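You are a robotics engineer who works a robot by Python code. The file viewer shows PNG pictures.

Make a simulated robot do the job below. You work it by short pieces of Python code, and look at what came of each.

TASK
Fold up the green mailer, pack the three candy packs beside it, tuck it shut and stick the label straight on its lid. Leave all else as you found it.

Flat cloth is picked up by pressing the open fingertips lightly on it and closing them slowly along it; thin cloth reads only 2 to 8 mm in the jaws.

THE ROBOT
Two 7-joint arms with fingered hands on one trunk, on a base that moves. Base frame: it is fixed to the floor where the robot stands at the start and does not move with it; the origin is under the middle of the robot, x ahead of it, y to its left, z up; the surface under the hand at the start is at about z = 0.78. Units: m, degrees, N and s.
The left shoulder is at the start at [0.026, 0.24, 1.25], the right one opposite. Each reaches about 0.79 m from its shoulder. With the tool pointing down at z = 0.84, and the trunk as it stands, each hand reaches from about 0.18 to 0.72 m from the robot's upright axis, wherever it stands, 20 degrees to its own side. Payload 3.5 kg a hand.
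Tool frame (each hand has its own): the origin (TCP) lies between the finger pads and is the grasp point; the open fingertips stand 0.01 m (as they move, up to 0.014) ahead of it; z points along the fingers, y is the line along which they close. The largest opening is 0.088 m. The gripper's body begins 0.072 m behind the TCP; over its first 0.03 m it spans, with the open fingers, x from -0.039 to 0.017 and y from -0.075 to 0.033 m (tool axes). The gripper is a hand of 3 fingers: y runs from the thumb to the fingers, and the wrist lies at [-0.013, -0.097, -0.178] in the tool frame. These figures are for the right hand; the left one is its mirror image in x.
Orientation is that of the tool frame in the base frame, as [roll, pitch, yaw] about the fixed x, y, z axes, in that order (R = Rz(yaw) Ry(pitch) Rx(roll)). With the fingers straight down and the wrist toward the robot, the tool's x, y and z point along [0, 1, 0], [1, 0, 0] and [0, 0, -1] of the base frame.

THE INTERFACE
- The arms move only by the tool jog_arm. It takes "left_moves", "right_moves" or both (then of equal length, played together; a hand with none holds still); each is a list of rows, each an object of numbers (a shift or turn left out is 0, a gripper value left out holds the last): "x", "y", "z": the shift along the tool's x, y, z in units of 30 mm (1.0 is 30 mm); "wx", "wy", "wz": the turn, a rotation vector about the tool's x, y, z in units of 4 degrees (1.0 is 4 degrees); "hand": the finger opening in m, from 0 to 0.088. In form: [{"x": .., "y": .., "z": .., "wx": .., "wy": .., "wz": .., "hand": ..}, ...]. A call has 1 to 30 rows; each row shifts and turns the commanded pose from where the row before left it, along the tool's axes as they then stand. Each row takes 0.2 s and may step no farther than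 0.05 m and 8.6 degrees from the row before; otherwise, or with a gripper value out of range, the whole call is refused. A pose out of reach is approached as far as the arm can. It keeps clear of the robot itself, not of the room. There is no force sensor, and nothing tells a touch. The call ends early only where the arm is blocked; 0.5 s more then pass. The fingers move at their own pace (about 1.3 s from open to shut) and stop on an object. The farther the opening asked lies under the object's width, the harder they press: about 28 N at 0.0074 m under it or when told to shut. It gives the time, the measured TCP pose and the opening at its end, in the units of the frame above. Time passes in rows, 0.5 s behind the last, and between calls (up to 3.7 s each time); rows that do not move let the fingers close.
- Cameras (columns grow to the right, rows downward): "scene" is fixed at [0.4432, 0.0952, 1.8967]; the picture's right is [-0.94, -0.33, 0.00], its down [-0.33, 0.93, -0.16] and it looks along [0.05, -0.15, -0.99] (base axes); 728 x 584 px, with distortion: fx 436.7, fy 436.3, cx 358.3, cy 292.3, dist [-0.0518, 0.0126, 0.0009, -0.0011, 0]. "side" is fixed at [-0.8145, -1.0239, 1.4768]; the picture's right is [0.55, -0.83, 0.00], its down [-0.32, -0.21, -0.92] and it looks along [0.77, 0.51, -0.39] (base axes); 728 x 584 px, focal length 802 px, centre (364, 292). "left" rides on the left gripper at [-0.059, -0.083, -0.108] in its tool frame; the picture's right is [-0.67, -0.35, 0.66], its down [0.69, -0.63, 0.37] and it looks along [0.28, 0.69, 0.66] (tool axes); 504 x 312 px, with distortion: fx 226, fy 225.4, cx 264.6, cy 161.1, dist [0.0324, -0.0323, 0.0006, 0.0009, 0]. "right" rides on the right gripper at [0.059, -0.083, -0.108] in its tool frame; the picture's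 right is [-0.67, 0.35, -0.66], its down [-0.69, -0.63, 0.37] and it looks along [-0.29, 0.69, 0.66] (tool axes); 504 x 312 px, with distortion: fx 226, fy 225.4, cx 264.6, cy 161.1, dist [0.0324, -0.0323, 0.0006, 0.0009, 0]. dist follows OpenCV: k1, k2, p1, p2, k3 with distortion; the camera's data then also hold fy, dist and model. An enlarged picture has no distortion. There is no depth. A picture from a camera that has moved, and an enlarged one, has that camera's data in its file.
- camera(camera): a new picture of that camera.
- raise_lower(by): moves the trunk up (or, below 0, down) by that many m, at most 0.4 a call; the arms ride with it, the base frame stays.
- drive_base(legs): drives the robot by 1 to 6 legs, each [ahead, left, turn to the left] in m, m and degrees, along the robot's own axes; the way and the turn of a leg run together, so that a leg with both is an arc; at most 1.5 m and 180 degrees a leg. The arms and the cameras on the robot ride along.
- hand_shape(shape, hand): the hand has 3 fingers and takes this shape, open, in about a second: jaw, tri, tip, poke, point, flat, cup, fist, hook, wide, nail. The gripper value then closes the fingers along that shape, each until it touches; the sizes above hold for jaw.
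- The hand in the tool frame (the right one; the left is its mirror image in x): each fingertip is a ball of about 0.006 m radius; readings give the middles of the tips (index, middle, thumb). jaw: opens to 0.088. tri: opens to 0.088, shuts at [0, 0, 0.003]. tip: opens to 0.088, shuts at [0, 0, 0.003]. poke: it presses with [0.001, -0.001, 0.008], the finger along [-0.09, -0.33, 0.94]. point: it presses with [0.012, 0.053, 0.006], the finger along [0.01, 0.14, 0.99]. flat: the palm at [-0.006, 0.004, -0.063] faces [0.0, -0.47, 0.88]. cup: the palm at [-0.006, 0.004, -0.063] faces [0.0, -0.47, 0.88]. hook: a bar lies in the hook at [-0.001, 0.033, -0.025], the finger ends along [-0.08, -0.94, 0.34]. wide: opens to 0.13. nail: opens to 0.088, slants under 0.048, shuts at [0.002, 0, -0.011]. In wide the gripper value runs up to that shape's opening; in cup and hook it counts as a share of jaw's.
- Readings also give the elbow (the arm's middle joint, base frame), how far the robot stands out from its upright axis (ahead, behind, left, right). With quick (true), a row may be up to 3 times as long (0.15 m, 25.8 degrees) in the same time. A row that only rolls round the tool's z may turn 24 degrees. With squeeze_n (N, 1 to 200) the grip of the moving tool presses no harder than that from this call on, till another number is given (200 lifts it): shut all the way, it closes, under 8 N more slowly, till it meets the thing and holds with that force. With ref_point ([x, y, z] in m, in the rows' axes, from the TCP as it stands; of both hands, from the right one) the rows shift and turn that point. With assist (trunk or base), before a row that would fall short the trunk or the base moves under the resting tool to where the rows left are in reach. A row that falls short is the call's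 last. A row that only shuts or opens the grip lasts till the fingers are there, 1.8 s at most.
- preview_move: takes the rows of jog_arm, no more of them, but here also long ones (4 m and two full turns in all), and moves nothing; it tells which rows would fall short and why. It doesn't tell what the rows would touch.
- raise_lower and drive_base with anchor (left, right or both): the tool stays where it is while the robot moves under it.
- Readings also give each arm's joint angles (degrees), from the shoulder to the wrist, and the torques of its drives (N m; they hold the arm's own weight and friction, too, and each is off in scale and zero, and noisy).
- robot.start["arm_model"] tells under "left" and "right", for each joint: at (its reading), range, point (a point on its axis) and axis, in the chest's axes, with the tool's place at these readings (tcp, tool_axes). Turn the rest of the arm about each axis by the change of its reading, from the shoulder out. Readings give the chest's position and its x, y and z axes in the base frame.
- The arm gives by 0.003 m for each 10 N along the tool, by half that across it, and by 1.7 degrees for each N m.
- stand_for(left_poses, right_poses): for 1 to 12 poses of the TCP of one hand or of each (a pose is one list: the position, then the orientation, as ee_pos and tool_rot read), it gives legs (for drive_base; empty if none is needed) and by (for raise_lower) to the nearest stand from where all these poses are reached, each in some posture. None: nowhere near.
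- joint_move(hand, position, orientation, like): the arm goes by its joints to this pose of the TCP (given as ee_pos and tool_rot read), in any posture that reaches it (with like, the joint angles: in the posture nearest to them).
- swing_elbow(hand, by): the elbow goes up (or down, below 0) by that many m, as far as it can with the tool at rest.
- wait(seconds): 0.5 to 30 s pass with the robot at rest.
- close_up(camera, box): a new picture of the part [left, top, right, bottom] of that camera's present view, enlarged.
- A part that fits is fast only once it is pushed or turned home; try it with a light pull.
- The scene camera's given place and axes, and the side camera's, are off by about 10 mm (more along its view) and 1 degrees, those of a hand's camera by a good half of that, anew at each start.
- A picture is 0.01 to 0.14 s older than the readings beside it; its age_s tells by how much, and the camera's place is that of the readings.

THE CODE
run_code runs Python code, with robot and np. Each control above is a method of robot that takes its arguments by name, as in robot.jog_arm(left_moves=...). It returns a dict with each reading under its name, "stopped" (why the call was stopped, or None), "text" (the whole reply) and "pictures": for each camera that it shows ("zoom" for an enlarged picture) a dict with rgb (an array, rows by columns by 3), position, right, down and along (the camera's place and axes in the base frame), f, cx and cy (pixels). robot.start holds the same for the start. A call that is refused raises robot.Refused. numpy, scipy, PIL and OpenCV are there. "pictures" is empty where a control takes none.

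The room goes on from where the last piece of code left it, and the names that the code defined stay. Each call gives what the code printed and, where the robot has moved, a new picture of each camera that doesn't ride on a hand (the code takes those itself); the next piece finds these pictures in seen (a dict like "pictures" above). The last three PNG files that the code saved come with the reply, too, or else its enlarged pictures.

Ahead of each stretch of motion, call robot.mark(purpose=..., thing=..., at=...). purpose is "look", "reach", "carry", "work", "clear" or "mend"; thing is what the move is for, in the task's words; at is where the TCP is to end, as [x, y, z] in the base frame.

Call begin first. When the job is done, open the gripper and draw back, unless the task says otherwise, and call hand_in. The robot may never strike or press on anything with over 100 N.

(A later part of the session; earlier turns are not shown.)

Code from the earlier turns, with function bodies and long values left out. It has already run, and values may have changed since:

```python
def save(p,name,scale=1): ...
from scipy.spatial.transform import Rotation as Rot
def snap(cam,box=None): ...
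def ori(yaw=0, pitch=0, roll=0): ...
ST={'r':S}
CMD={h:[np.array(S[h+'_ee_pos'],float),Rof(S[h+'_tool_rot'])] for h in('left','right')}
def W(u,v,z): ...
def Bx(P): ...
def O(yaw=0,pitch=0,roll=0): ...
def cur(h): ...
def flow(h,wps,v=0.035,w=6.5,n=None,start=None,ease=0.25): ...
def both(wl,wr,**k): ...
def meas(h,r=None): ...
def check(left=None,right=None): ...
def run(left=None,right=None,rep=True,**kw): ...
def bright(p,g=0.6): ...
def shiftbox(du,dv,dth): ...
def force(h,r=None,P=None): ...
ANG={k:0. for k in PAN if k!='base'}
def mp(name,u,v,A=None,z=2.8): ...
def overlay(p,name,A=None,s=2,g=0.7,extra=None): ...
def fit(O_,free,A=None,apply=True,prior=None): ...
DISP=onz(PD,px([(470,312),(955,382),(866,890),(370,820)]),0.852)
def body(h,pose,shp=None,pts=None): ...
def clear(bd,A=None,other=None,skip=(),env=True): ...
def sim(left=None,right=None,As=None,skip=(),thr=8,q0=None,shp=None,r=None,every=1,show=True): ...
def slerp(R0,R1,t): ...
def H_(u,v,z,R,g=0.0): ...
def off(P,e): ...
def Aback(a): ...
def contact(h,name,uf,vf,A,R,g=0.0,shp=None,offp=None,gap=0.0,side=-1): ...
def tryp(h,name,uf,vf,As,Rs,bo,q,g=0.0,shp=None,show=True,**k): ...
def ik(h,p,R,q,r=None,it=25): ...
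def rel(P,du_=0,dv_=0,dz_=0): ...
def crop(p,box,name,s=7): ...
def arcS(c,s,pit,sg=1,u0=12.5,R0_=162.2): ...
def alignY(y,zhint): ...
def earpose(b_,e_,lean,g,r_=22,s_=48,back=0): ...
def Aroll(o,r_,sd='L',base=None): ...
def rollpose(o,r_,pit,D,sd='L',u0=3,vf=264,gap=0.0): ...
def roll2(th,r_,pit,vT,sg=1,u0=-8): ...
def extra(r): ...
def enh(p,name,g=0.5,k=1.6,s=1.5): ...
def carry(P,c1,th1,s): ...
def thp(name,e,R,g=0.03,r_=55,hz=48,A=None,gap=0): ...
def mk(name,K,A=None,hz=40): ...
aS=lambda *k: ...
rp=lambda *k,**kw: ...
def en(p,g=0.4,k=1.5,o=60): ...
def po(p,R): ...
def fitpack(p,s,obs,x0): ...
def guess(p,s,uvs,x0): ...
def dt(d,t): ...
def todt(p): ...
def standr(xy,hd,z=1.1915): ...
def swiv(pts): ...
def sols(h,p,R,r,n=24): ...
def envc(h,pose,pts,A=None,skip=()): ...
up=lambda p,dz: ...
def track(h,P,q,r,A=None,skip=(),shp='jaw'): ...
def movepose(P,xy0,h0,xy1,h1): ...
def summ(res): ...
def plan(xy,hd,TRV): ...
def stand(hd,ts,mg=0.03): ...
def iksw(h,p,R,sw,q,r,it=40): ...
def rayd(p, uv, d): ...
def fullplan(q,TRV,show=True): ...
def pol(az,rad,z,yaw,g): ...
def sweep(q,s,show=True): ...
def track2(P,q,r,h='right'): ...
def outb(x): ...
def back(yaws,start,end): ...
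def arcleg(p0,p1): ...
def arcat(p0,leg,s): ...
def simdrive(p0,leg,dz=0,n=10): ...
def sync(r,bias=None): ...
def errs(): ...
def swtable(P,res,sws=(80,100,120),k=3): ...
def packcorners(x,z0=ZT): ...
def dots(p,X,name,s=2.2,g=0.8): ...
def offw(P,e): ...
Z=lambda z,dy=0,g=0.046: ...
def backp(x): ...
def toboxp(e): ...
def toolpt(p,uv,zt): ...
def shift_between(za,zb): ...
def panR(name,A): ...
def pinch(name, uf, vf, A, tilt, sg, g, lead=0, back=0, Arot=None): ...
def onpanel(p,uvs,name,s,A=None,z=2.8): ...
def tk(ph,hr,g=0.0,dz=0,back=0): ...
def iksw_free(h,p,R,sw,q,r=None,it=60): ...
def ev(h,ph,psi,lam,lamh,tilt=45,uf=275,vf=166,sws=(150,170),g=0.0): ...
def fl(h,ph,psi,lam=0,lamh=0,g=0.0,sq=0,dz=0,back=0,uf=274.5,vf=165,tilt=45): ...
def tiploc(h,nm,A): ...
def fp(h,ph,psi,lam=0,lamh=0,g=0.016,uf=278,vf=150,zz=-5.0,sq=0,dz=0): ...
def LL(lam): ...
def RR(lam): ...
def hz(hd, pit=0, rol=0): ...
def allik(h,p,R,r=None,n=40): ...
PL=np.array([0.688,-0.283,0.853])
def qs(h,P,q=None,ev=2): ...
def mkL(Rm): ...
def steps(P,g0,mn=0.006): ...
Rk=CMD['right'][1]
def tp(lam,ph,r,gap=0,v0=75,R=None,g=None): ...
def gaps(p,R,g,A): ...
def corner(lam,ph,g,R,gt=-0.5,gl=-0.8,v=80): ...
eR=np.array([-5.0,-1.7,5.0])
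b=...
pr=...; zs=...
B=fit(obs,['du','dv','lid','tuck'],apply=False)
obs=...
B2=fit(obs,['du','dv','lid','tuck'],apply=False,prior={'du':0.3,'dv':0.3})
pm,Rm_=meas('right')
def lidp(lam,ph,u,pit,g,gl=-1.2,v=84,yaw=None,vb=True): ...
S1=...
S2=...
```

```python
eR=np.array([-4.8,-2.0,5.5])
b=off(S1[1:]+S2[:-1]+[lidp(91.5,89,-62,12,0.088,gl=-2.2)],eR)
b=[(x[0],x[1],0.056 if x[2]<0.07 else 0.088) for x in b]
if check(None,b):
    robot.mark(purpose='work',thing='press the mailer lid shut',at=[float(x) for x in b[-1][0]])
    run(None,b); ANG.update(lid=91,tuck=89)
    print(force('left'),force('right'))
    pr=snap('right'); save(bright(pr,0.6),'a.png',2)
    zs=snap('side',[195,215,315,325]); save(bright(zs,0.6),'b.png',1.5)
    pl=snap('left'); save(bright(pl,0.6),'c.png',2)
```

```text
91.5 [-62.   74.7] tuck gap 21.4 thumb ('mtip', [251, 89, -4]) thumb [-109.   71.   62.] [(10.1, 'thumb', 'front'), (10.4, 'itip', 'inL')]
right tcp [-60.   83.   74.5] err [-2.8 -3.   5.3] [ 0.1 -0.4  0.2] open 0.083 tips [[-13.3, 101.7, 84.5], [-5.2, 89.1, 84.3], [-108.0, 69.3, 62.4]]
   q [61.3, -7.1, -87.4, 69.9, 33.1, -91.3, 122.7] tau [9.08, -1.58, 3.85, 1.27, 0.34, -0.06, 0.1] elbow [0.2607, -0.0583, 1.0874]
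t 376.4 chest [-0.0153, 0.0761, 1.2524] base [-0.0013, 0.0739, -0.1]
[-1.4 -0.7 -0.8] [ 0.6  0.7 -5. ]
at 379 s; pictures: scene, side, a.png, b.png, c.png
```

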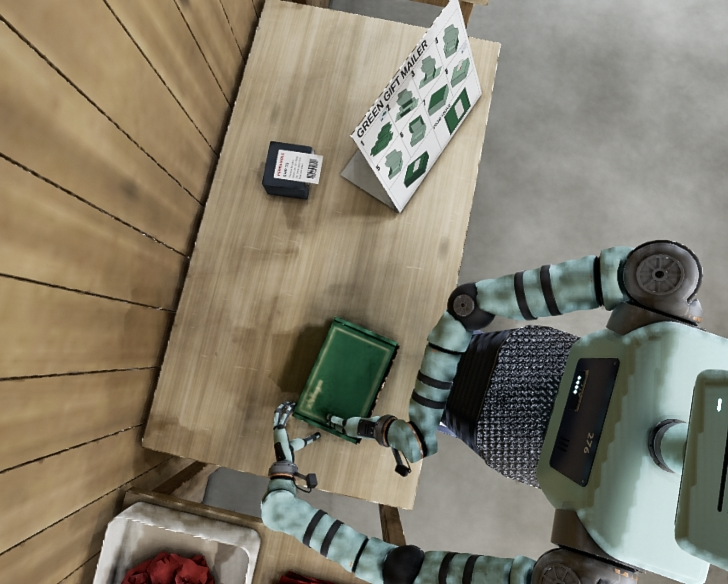

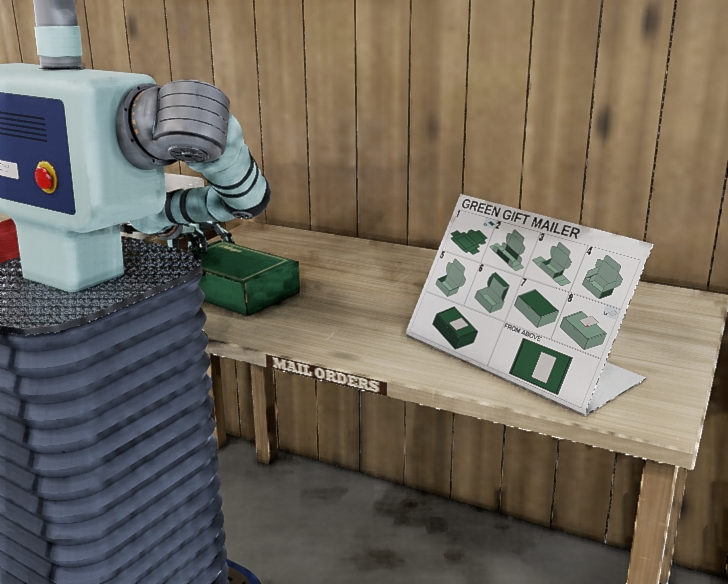

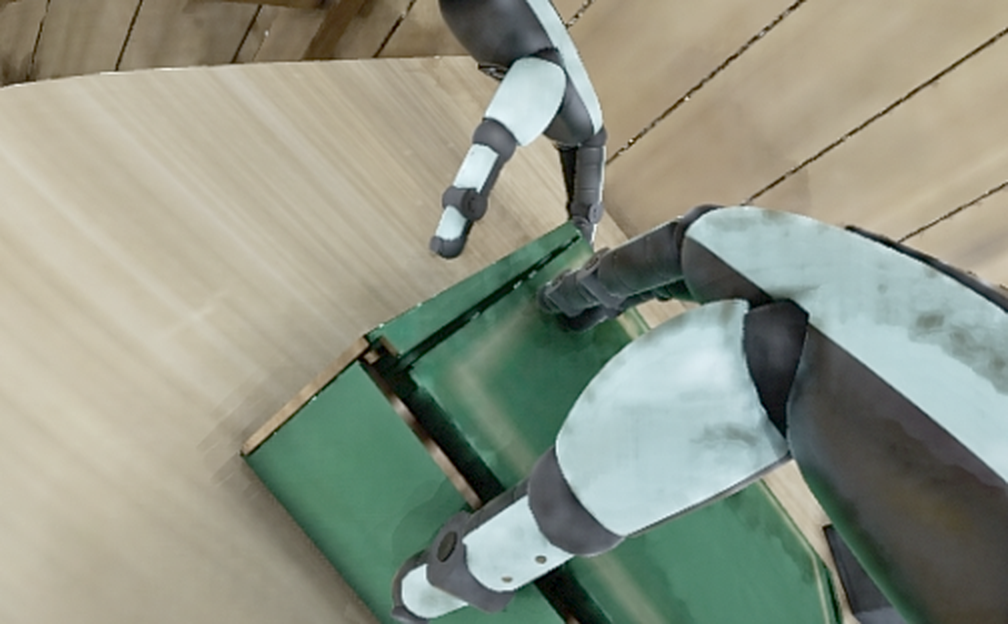

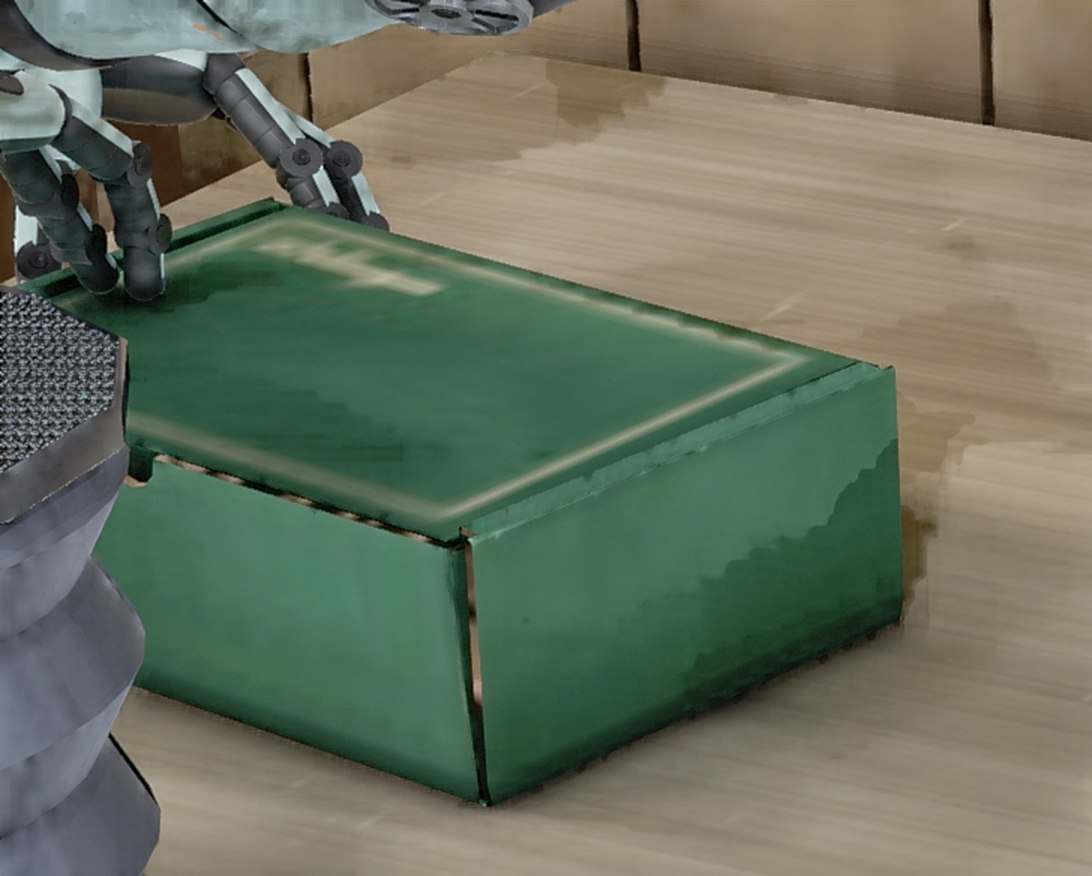

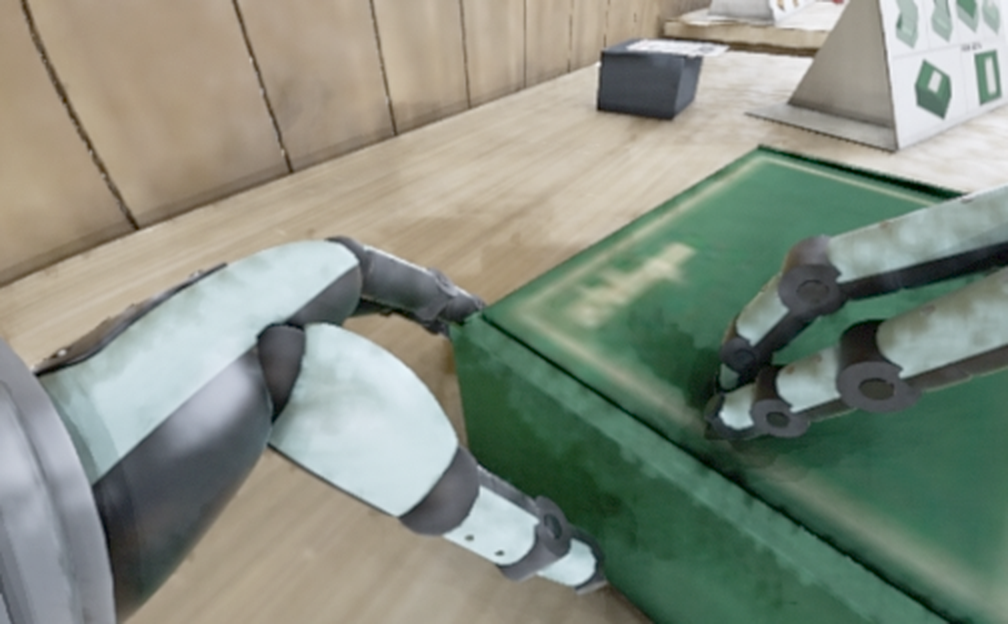

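```python
c=cur('right')
b=[rel([c],6,0,2.5)[0],rel([c],11,0,3.5)[0],rel([c],14,0,3.5)[0]]
robot.mark(purpose='work',thing='press the mailer front wall home against the tuck',at=[float(x) for x in b[-1][0]])
run(None,b)
print(force('left'),force('right'))
pr=snap('right'); save(bright(pr,0.6),'a.png',2)
zs=snap('side',[195,215,315,325]); save(bright(zs,0.6),'b.png',1.5)
```

```text
right tcp [-47.6  84.   75.3] err [-4.4 -2.   2.6] [ 0.  -0.2 -0.2] open 0.0822 tips [[-1.3, 102.0, 84.5], [-0.3, 88.8, 81.8], [-98.9, 71.8, 63.7]]
   q [62.3, -6.9, -86.6, 68.2, 33.3, -89.0, 120.9] tau [11.62, -0.52, 5.08, 0.35, -0.57, -0.61, 0.05] elbow [0.2674, -0.0568, 1.0931]
t 380.6 chest [-0.0158, 0.0763, 1.2524] base [-0.0014, 0.0739, -0.1]
[-2.2 -0.4 -0.2] [ 3.5  0.3 -0.8]
at 382 s; pictures: scene, side, a.png, b.png
```

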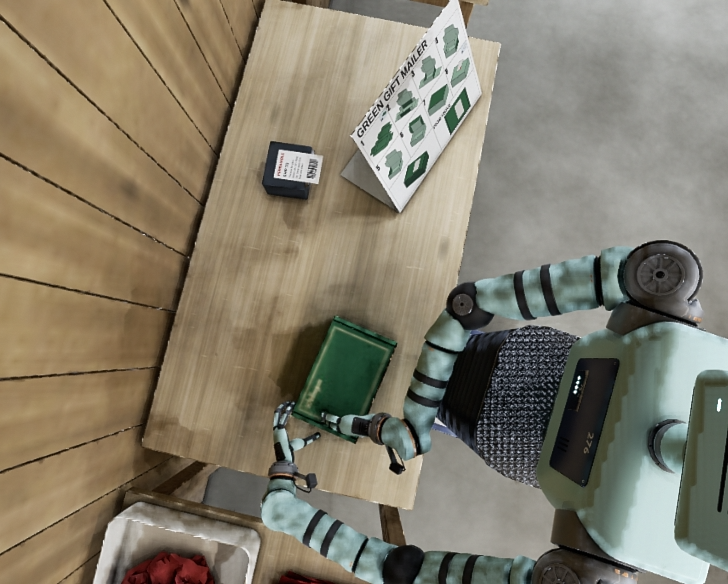

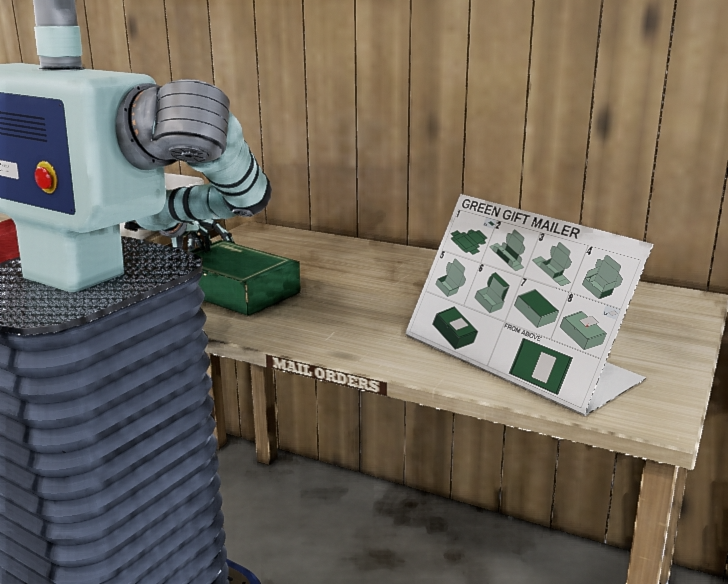

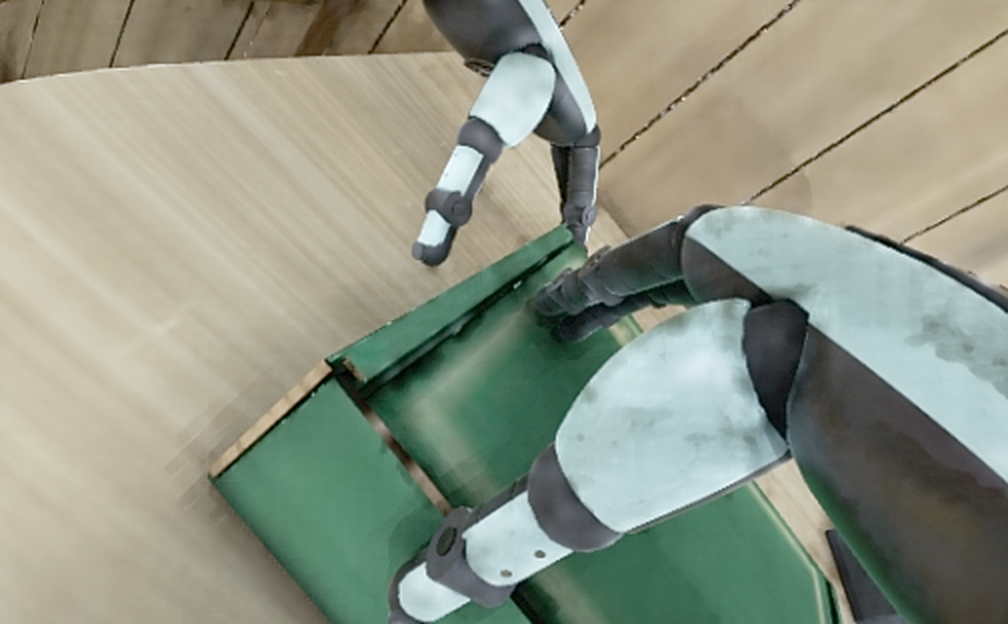

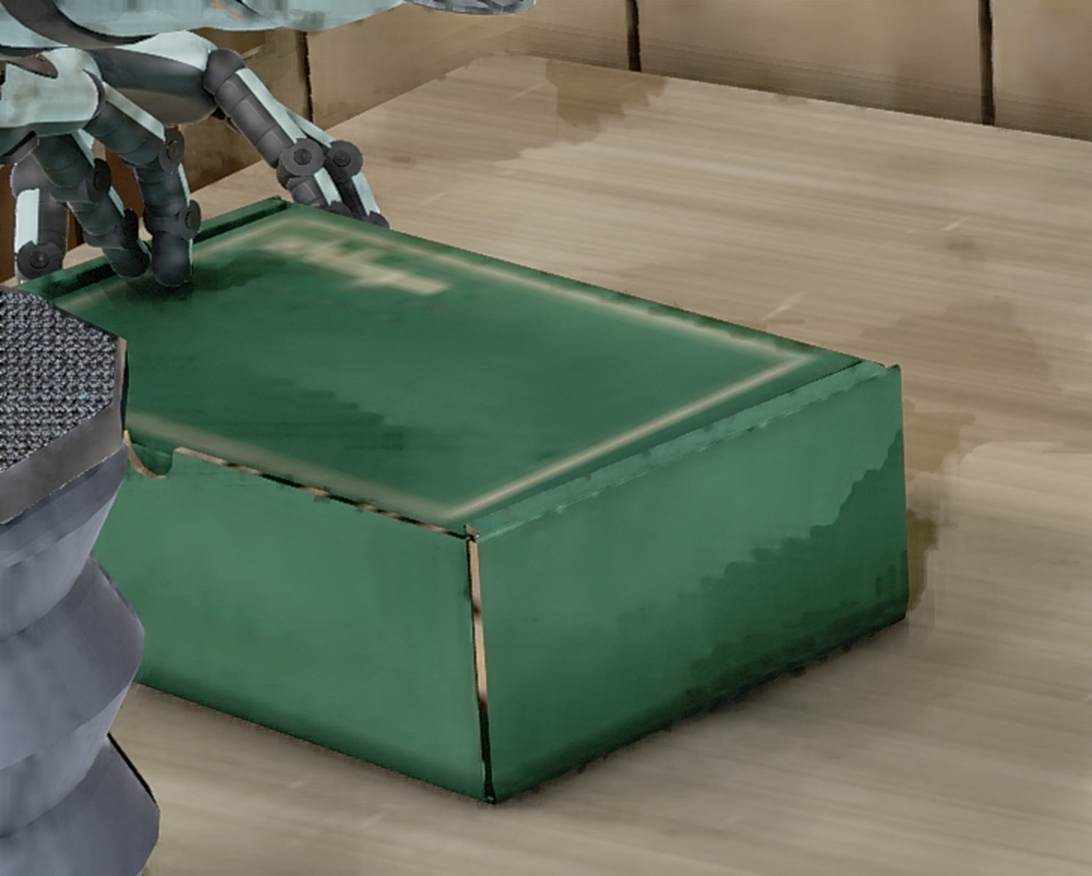

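```python
p1=snap('scene',[255,130,335,210]); save(p1,'a.png',1.5)
p2=snap('left',[285,5,375,70]); save(bright(p2,0.8),'b.png',2)
print(DISP); print(ST['r']['text'][-900:])
```

```text
[[ 0.83078235 -0.33919715  0.852     ]
 [ 0.72411592 -0.35824673  0.852     ]
 [ 0.70314038 -0.24233992  0.852     ]
 [ 0.81050515 -0.22253669  0.852     ]]
513, 0.0018]]
left_joint angles: [37.0, 33.3, -27.9, 44.9, 129.9, -74.2, -18.1]
left_joint torques: [12.35, 5.64, 2.57, 3.07, 0.4, -0.36, -0.07]
left_elbow: [0.2207, 0.4436, 1.0597]
right_ee_pos: [0.4151, 0.2553, 0.8546]
right_tool_rot: [167.8, 0.0, 99.7]
right_gripper_width: 0.0822
right_shape: jaw
right_fingertips: [[0.0049, 0.0503, 0.0015], [-0.0081, 0.0472, 0.0036], [0.0019, -0.0539, 0.0002]]
right_joint angles: [62.3, -6.9, -86.6, 68.2, 33.3, -89.0, 120.9]
right_joint torques: [11.62, -0.52, 5.08, 0.35, -0.57, -0.61, 0.05]
right_elbow: [0.2674, -0.0568, 1.0931]
right joints allow a turn about the tool's z of: [10.0, -90.0]
trunk travel left (down, up): [-0.328, 0.126]
robot x, y, heading: [-0.0014, 0.0739, -0.1]
stands out: [0.587, 0.265, 0.451, 0.312]
chest position: [-0.0158, 0.0763, 1.2524]
chest axes: [[0.9989, -0.0012, -0.0462], [0.0012, 1.0, -0.0017], [0.0462, 0.0017, 0.9989]]
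at 385 s; pictures: a.png, b.png
```

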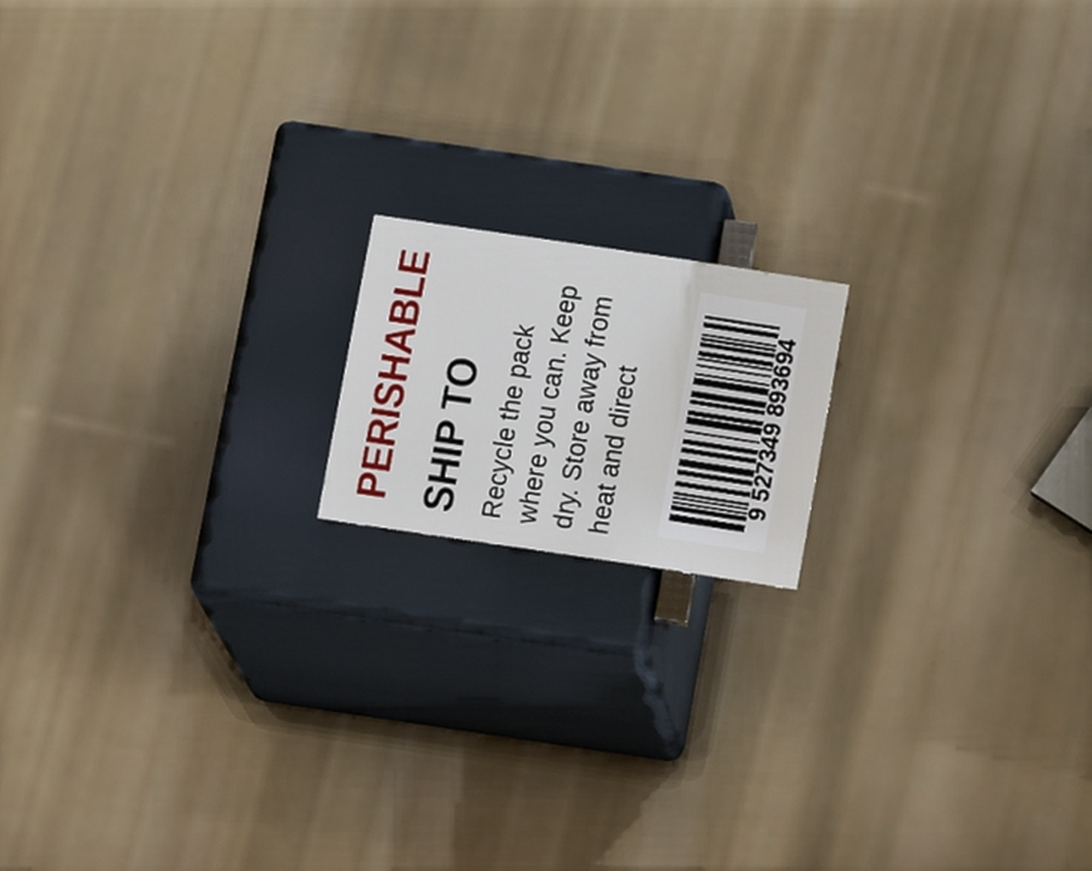

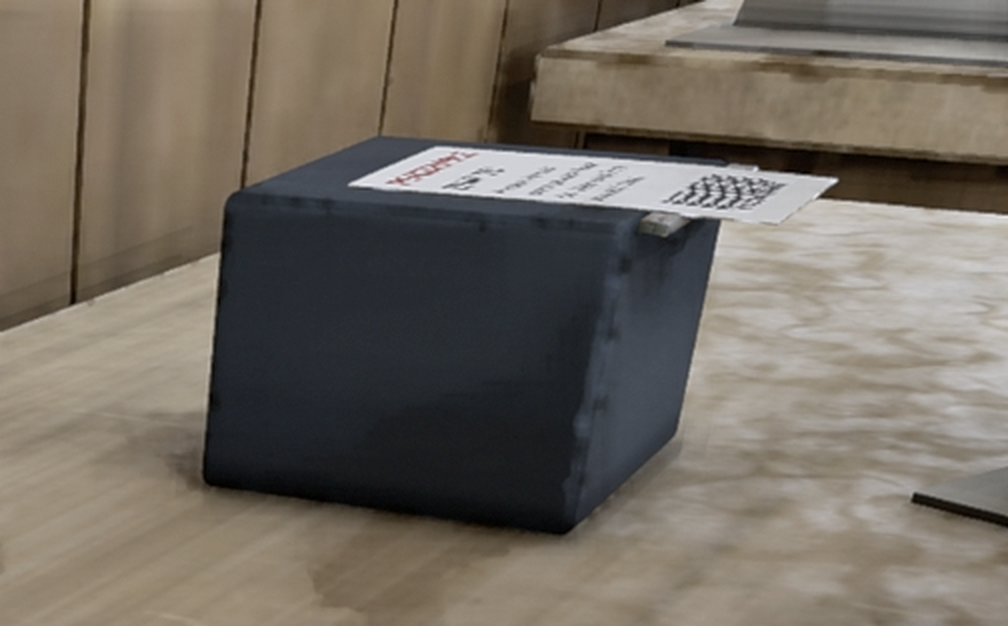

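```python
shiftbox(1.5,0,0); ANG.update(lid=91,tuck=89,front=87)
P0=np.array([-0.0014,0.0739,-0.1]); P1=np.array([0.0,0.0,-50.0])
leg=arcleg(P0,P1); print(leg)
RP=hz(-20,0)
pre=(PL-RP[:,2]*0.085+[0,0,0.09],RP,0.03)
preN=movepose(pre,P1[:2],P1[2],P0[:2],P0[2]); print(np.round(preN[0],3))
l0=cur('left'); r0=cur('right')
wl=[rel([l0],8,12,8)[0],rel([(l0[0],slerp(l0[1],preN[1],0.1),0.088)],8,48,45)[0],preN]
parkR=(np.array([0.34,-0.07,0.97]),ori(25,8,0),0.0)
wr=[rel([r0],-7,0,9)[0],rel([r0],-12,-12,55)[0],(np.array([0.37,0.12,0.96]),slerp(r0[1],parkR[1],0.5),0.04),parkR]
a,b=both(wl,wr,v=0.04,w=7.5); print(len(a))
a=steps(a,0.088); b=steps(b,0.088)
_=qs('left',a); _=qs('right',b,ev=4)
sim(a,b,thr=10); print(check(a,b))
```

```text
[0.033610444190358794, -0.06850056359056228, -49.9]
[0.585 0.376 0.943]
27
0 [ 55 148  70] [ 42  33 -27  35 133 -81 -20] e0 sw-124
2 [ 54 172  94] [ 45  37 -30  39 131 -86 -19] e0 sw-121
4 [ 56 182 107] [ 47  39 -33  42 127 -88 -20] e0 sw-119
6 [ 58 188 116] [ 50  40 -36  46 122 -91 -21] e0 sw-116
8 [ 62 194 126] [ 53  41 -40  51 116 -93 -23] e0 sw-114
10 [ 66 200 135] [ 55  42 -44  56 109 -95 -25] e0 sw-111
12 [ 70 206 143] [ 56  43 -48  63 102 -96 -27] e0 sw-109
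14 [ 76 210 150] [ 57  44 -52  70  93 -97 -29] e0 sw-106
16 [ 81 214 155] [ 57  44 -56  76  84 -98 -32] e0 sw-103
18 [ 87 216 159] [ 57  45 -60  81  74 -98 -36] e0 sw-101
20 [ 92 218 161] [ 57  45 -63  85  65 -97 -40] e0 sw-98
22 [ 98 219 163] [ 56  46 -67  88  56 -95 -44] e0 sw-96
24 [102 220 163] [ 55  47 -71  89  47 -93 -47] e0 sw-93
26 [107 221 164] [ 55  48 -75  90  39 -89 -51] e0 sw-90
0 [-52  86  81] [ 63  -7 -86  68  34 -89 121] e0 sw109
4 [-57  74 127] [  63   -3  -81   80   39 -100  121] e0 sw112
8 [-67  32 158] [  62    7  -78   97   44 -108  120] e0 sw113
12 [-79 -42 179] [  59   21  -77  117   48 -111  119] e0 sw112
16 [ -86 -111  186] [  57   35  -77  130   47 -106  116] e0 sw106
20 [ -90 -173  189] [ 55  50 -78 138  43 -95 110] e0 sw99
24 [ -91 -224  191] [ 53  63 -78 143  38 -82 102] e0 sw91
26 [ -91 -247  191] [ 35  64 -59 143  41 -80  87] e5 sw99
0  L itip/outL:7 itip/back:7 itip/ebL:7 itip/lid:9 R mtip/lid:4 thumb/front:5 itip/flL:9
1  L itip/outL:8 itip/back:10 R ttip/front:8
25  R SHORT 4 
26  R SHORT 7 
{'left': [55.0, 48.0, -75.0, 90.0, 39.0, -89.0, -51.0], 'right': [41.0, 67.0, -66.0, 143.0, 39.0, -78.0, 92.0]}
True
at 388 s; pictures: scene, side
```

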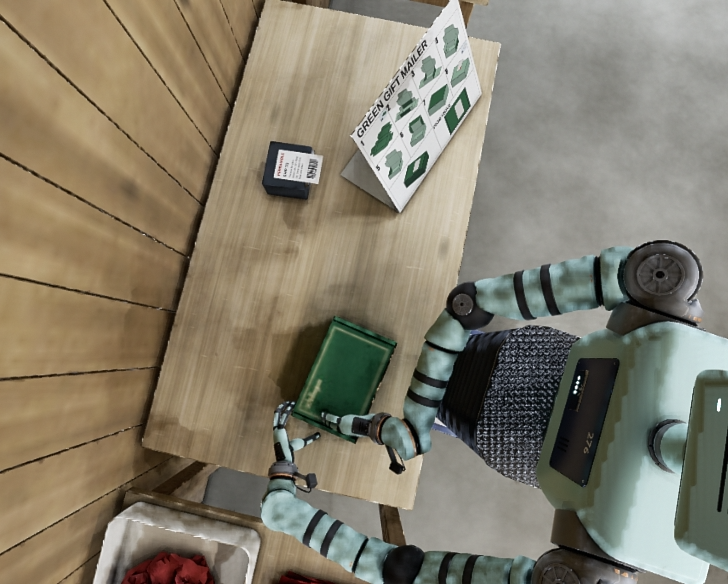

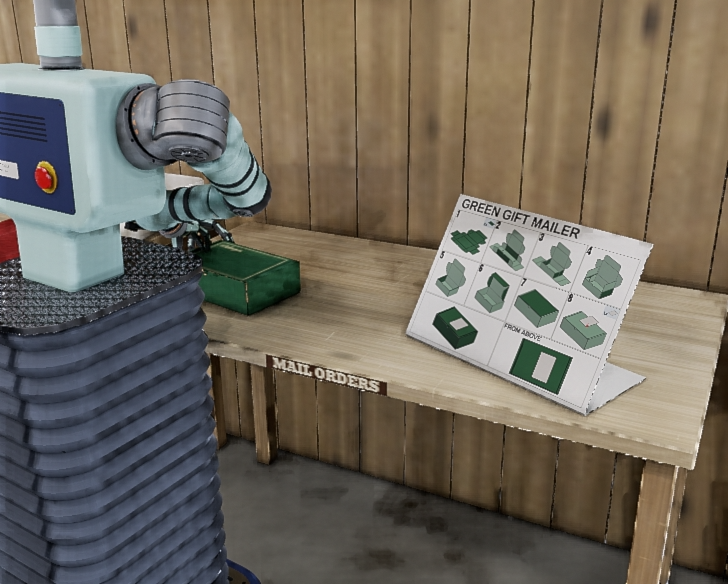

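```python
a=flow('left',[rel([l0],8,12,8)[0],rel([(l0[0],slerp(l0[1],preN[1],0.1),0.088)],8,44,42)[0]],n=4)
b=flow('right',[rel([r0],-7,0,9)[0],rel([r0],-13,-14,50)[0]],n=4)
robot.mark(purpose='clear',thing='closed mailer',at=[float(x) for x in b[-1][0]])
run(a,b)
pr=snap('right'); save(bright(pr,0.6),'a.png',2)
zs=snap('side',[195,215,315,325]); save(bright(zs,0.6),'b.png',1.5)
pl=snap('left'); save(bright(pl,0.6),'c.png',2)
```

```text
left tcp [ 51.3 169.6  98.5] err [-3.4 -5.3 -0.8] [-0.3  0.1  0.1] open 0.0819 tips [[88.7, 135.6, 99.7], [95.5, 144.1, 90.8], [9.6, 199.4, 96.8]]
   q [44.2, 38.7, -31.2, 45.1, 127.8, -85.2, -17.6] tau [13.73, 6.75, 3.27, 2.82, 0.47, 0.21, 0.01] elbow [0.2443, 0.4604, 1.0997]
right tcp [-62.1  69.5 125.6] err [-4.4 -2.5  2.9] [ 0.  -0.1 -0.1] open 0.0826 tips [[-15.8, 87.6, 134.7], [-12.2, 74.7, 132.7], [-108.7, 56.5, 113.3]]
   q [67.7, -1.3, -86.0, 82.6, 43.8, -100.7, 127.2] tau [11.92, -0.61, 5.96, 1.26, -0.39, -0.31, 0.09] elbow [0.2894, -0.0779, 1.1185]
t 390.2 chest [-0.0159, 0.0761, 1.253] base [-0.0013, 0.0739, -0.1]
at 393 s; pictures: scene, side, a.png, b.png, c.png
```

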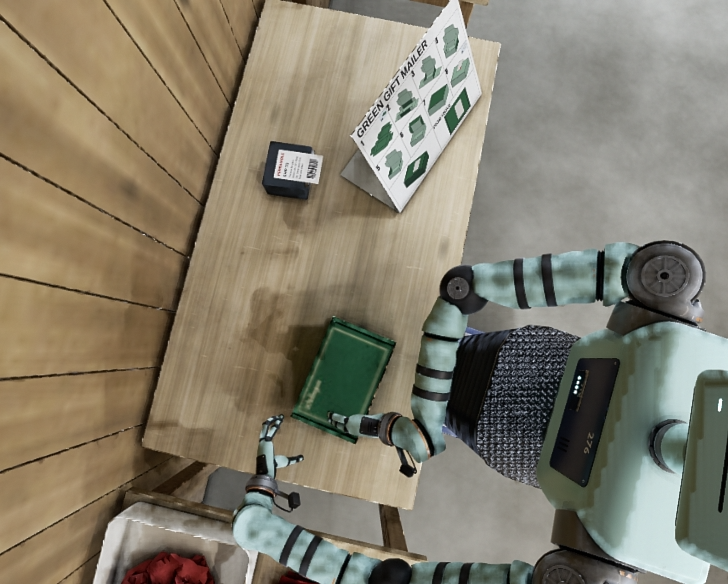

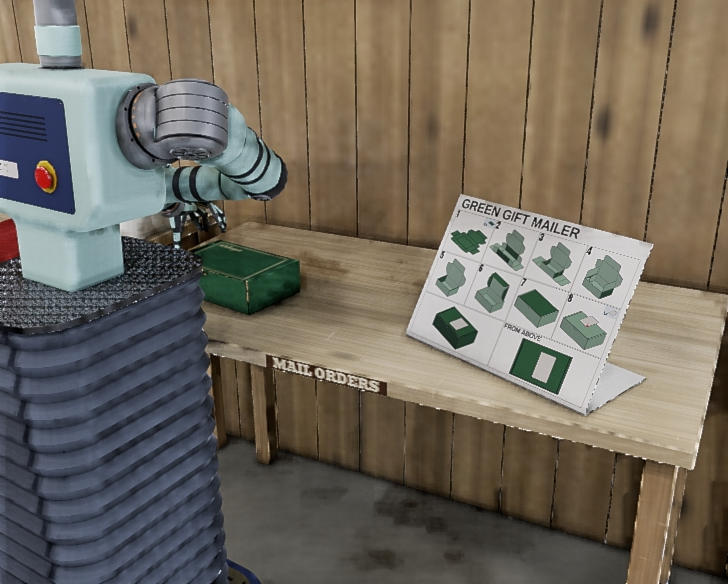

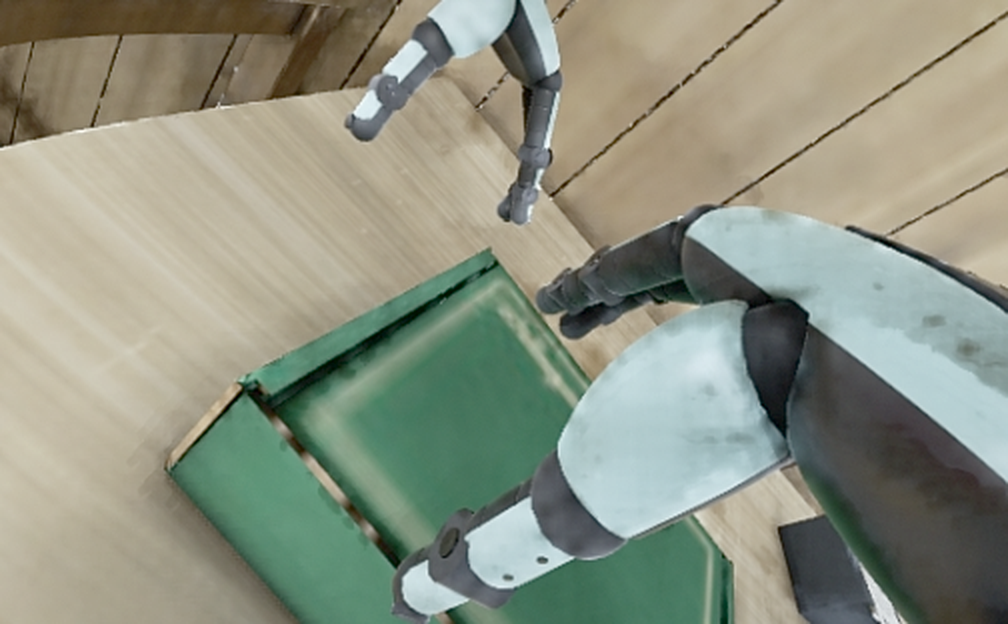

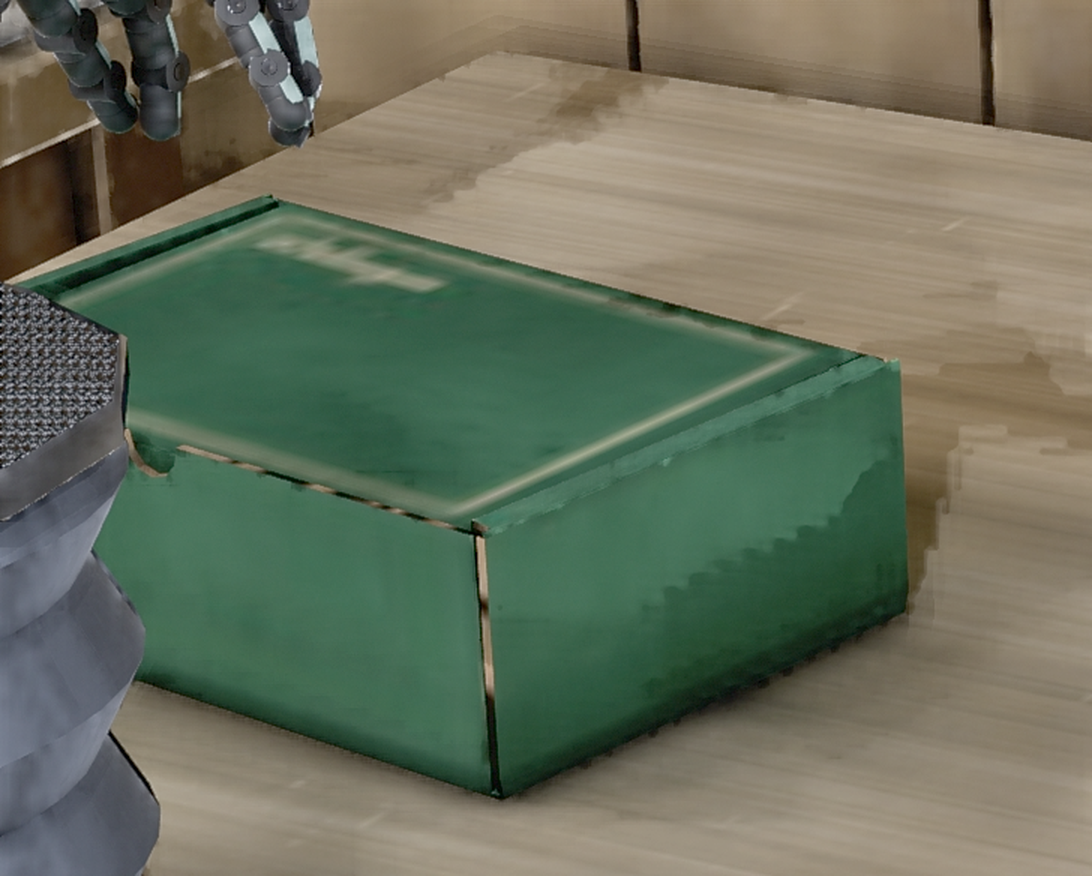

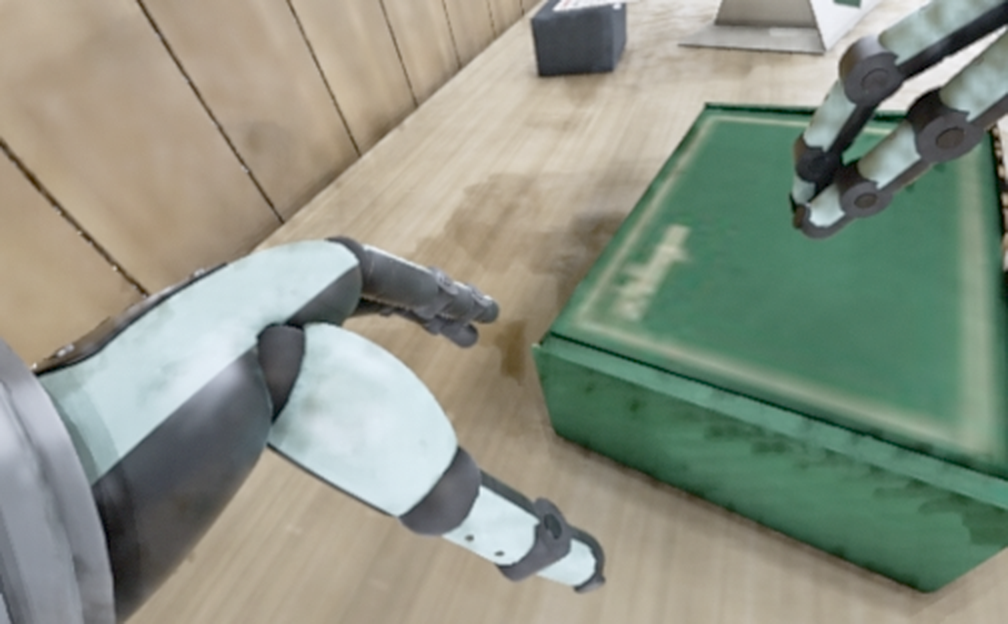

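```python
ANG.update(front=89.5)
parkR=(np.array([0.39,-0.03,0.93]),ori(28,8,0),0.0)
a=steps(flow('left',[preN],v=0.04,w=7.5),0.088); b=steps(flow('right',[(np.array([0.395,0.12,0.935]),slerp(CMD['right'][1],parkR[1],0.5),0.04),parkR],v=0.03,w=7.5),0.088)
print(len(a),len(b),[round(x[2],3) for x in a])
sim(a,b,thr=15)
if check(a,b):
    robot.mark(purpose='reach',thing='label on its dispenser',at=[float(x) for x in a[-1][0]])
    run(a,b)
    simdrive(P0,leg)
    ps=snap('scene',[250,290,430,460]); overlay(ps,'c.png',s=1.5)
```

```text
24 11 [0.088, 0.088, 0.088, 0.08, 0.08, 0.08, 0.073, 0.073, 0.073, 0.065, 0.065, 0.065, 0.056, 0.056, 0.056, 0.047, 0.047, 0.047, 0.04, 0.04, 0.04, 0.03, 0.03, 0.03]
{'left': [56.0, 48.0, -76.0, 90.0, 39.0, -89.0, -50.0], 'right': [66.0, 58.0, -94.0, 128.0, 30.0, -65.0, 104.0]}
left tcp [104.2 215.1 162.7] err [-3.1 -5.6 -1. ] [0.2 0.1 0. ] open 0.0289 tips [[103.3, 221.1, 141.7], [111.6, 209.2, 141.6], [106.2, 216.9, 183.4]]
   q [55.9, 47.9, -76.1, 91.5, 39.6, -90.7, -49.0] tau [13.15, 5.18, 5.09, 1.3, -0.36, -0.29, -0.08] elbow [0.2641, 0.4795, 1.1473]
right tcp [ -48.7 -204.8  154.4] err [-3.5 -2.5  3.7] [ 0.1  0.  -0.1] open 0.0 tips [[-46.6, -200.8, 151.8], [-43.0, -211.8, 152.0], [-49.1, -207.1, 151.8]]
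   q [66.0, 59.0, -93.4, 129.9, 30.6, -66.0, 103.7] tau [10.96, 3.25, 5.05, 1.39, -0.26, -0.24, 0.12] elbow [0.2619, -0.3622, 1.2104]
t 401.2 chest [-0.0161, 0.0748, 1.2535] base [-0.0013, 0.0739, -0.1]
0.0 [-0.    0.07 -0.1 ] skirt 32 l (64.7, 'middle', 'outL') ymax 0.53 r (90.5, 'itip', 'outR') ymax -0.01
0.1 [ 0.    0.07 -5.09] skirt 25 l (49.8, 'middle', 'back') ymax 0.49 r (122.5, 'itip', 'outR') ymax -0.04
0.2 [  0.     0.06 -10.08] skirt 20 l (54.9, 'index', 'back') ymax 0.46 r (140.3, 'ttip', 'table') ymax -0.07
0.3 [ 1.000e-02  5.000e-02 -1.507e+01] skirt 16 l (66.3, 'index', 'back') ymax 0.42 r (140.3, 'ttip', 'table') ymax -0.10
0.4 [ 1.000e-02  4.000e-02 -2.006e+01] skirt 13 l (76.6, 'palm', 'back') ymax 0.38 r (140.3, 'ttip', 'table') ymax -0.12
0.5 [ 1.000e-02  4.000e-02 -2.505e+01] skirt 12 l (84.4, 'palm', 'back') ymax 0.34 r (140.3, 'ttip', 'table') ymax -0.15
0.6 [ 1.000e-02  3.000e-02 -3.004e+01] skirt 12 l (90.5, 'palm', 'outR') ymax 0.29 r (140.3, 'ttip', 'table') ymax -0.18
0.7 [ 1.000e-02  2.000e-02 -3.503e+01] skirt 14 l (116.5, 'palm', 'outR') ymax 0.25 r (140.3, 'ttip', 'table') ymax -0.20
0.8 [ 0.000e+00  1.000e-02 -4.002e+01] skirt 17 l (126.5, 'middle', 'table') ymax 0.22 r (140.3, 'ttip', 'table') ymax -0.21
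0.9 [ 0.000e+00  1.000e-02 -4.501e+01] skirt 22 l (97.6, 'mtip', 'label') ymax 0.19 r (140.3, 'ttip', 'table') ymax -0.21
1.0 [  0.   0. -50.] skirt 28 l (50.4, 'middle', 'card') ymax 0.16 r (140.3, 'ttip', 'table') ymax -0.20
at 401 s; pictures: scene, side, c.png
```

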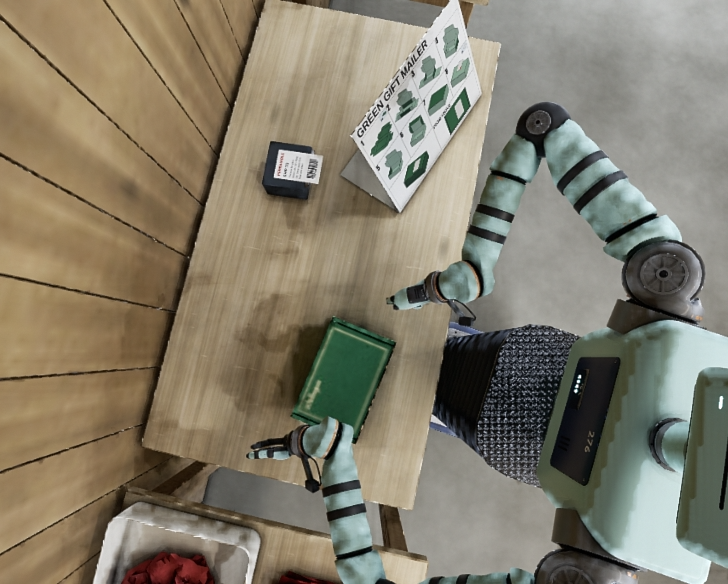

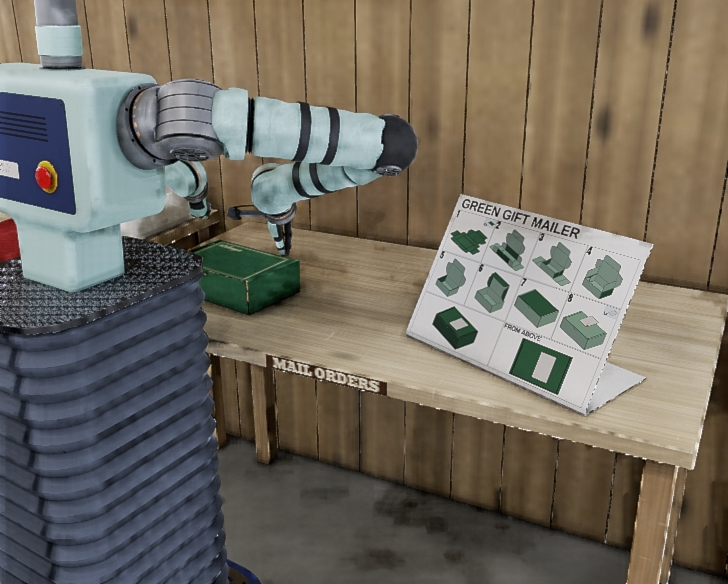

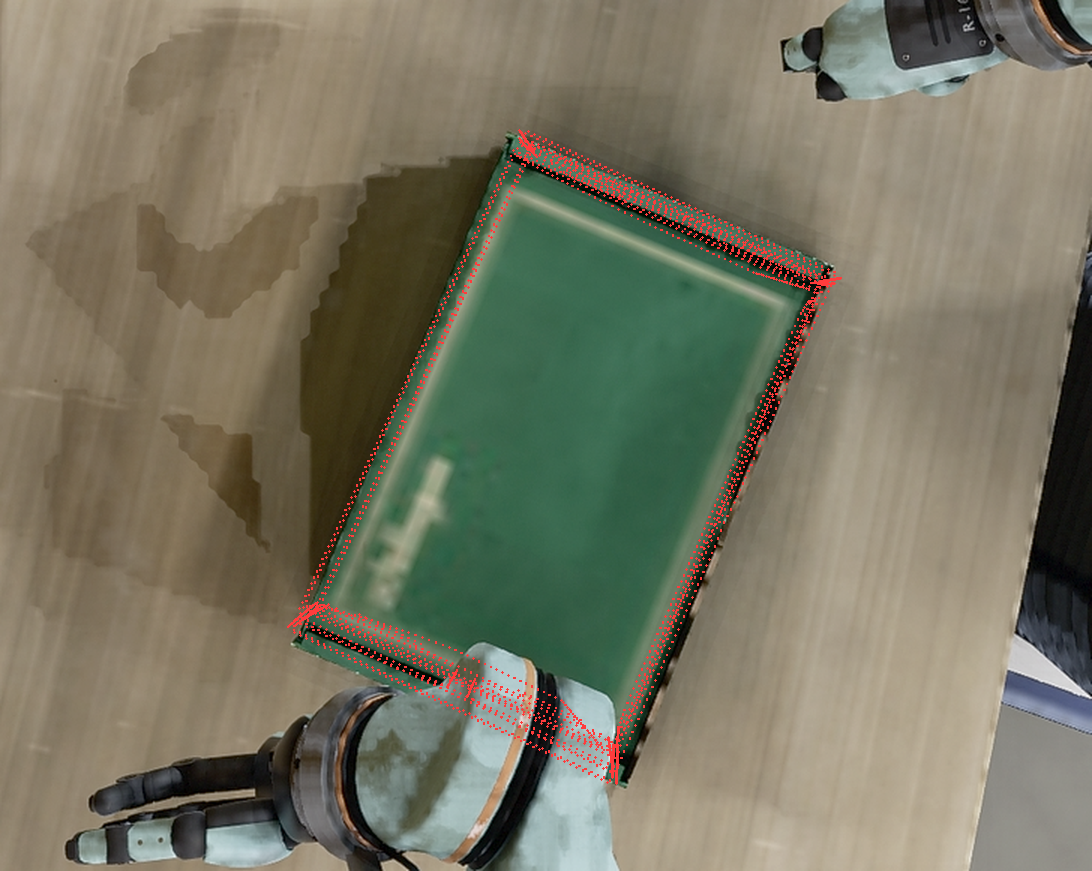

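```python
zs=snap('side',[195,215,315,325]); save(bright(zs,0.6),'a.png',1.5)
ps=snap('scene',[275,305,415,450]); save(bright(ps,0.7),'b.png',1.6)
```

```text
at 401 s; pictures: a.png, b.png
```

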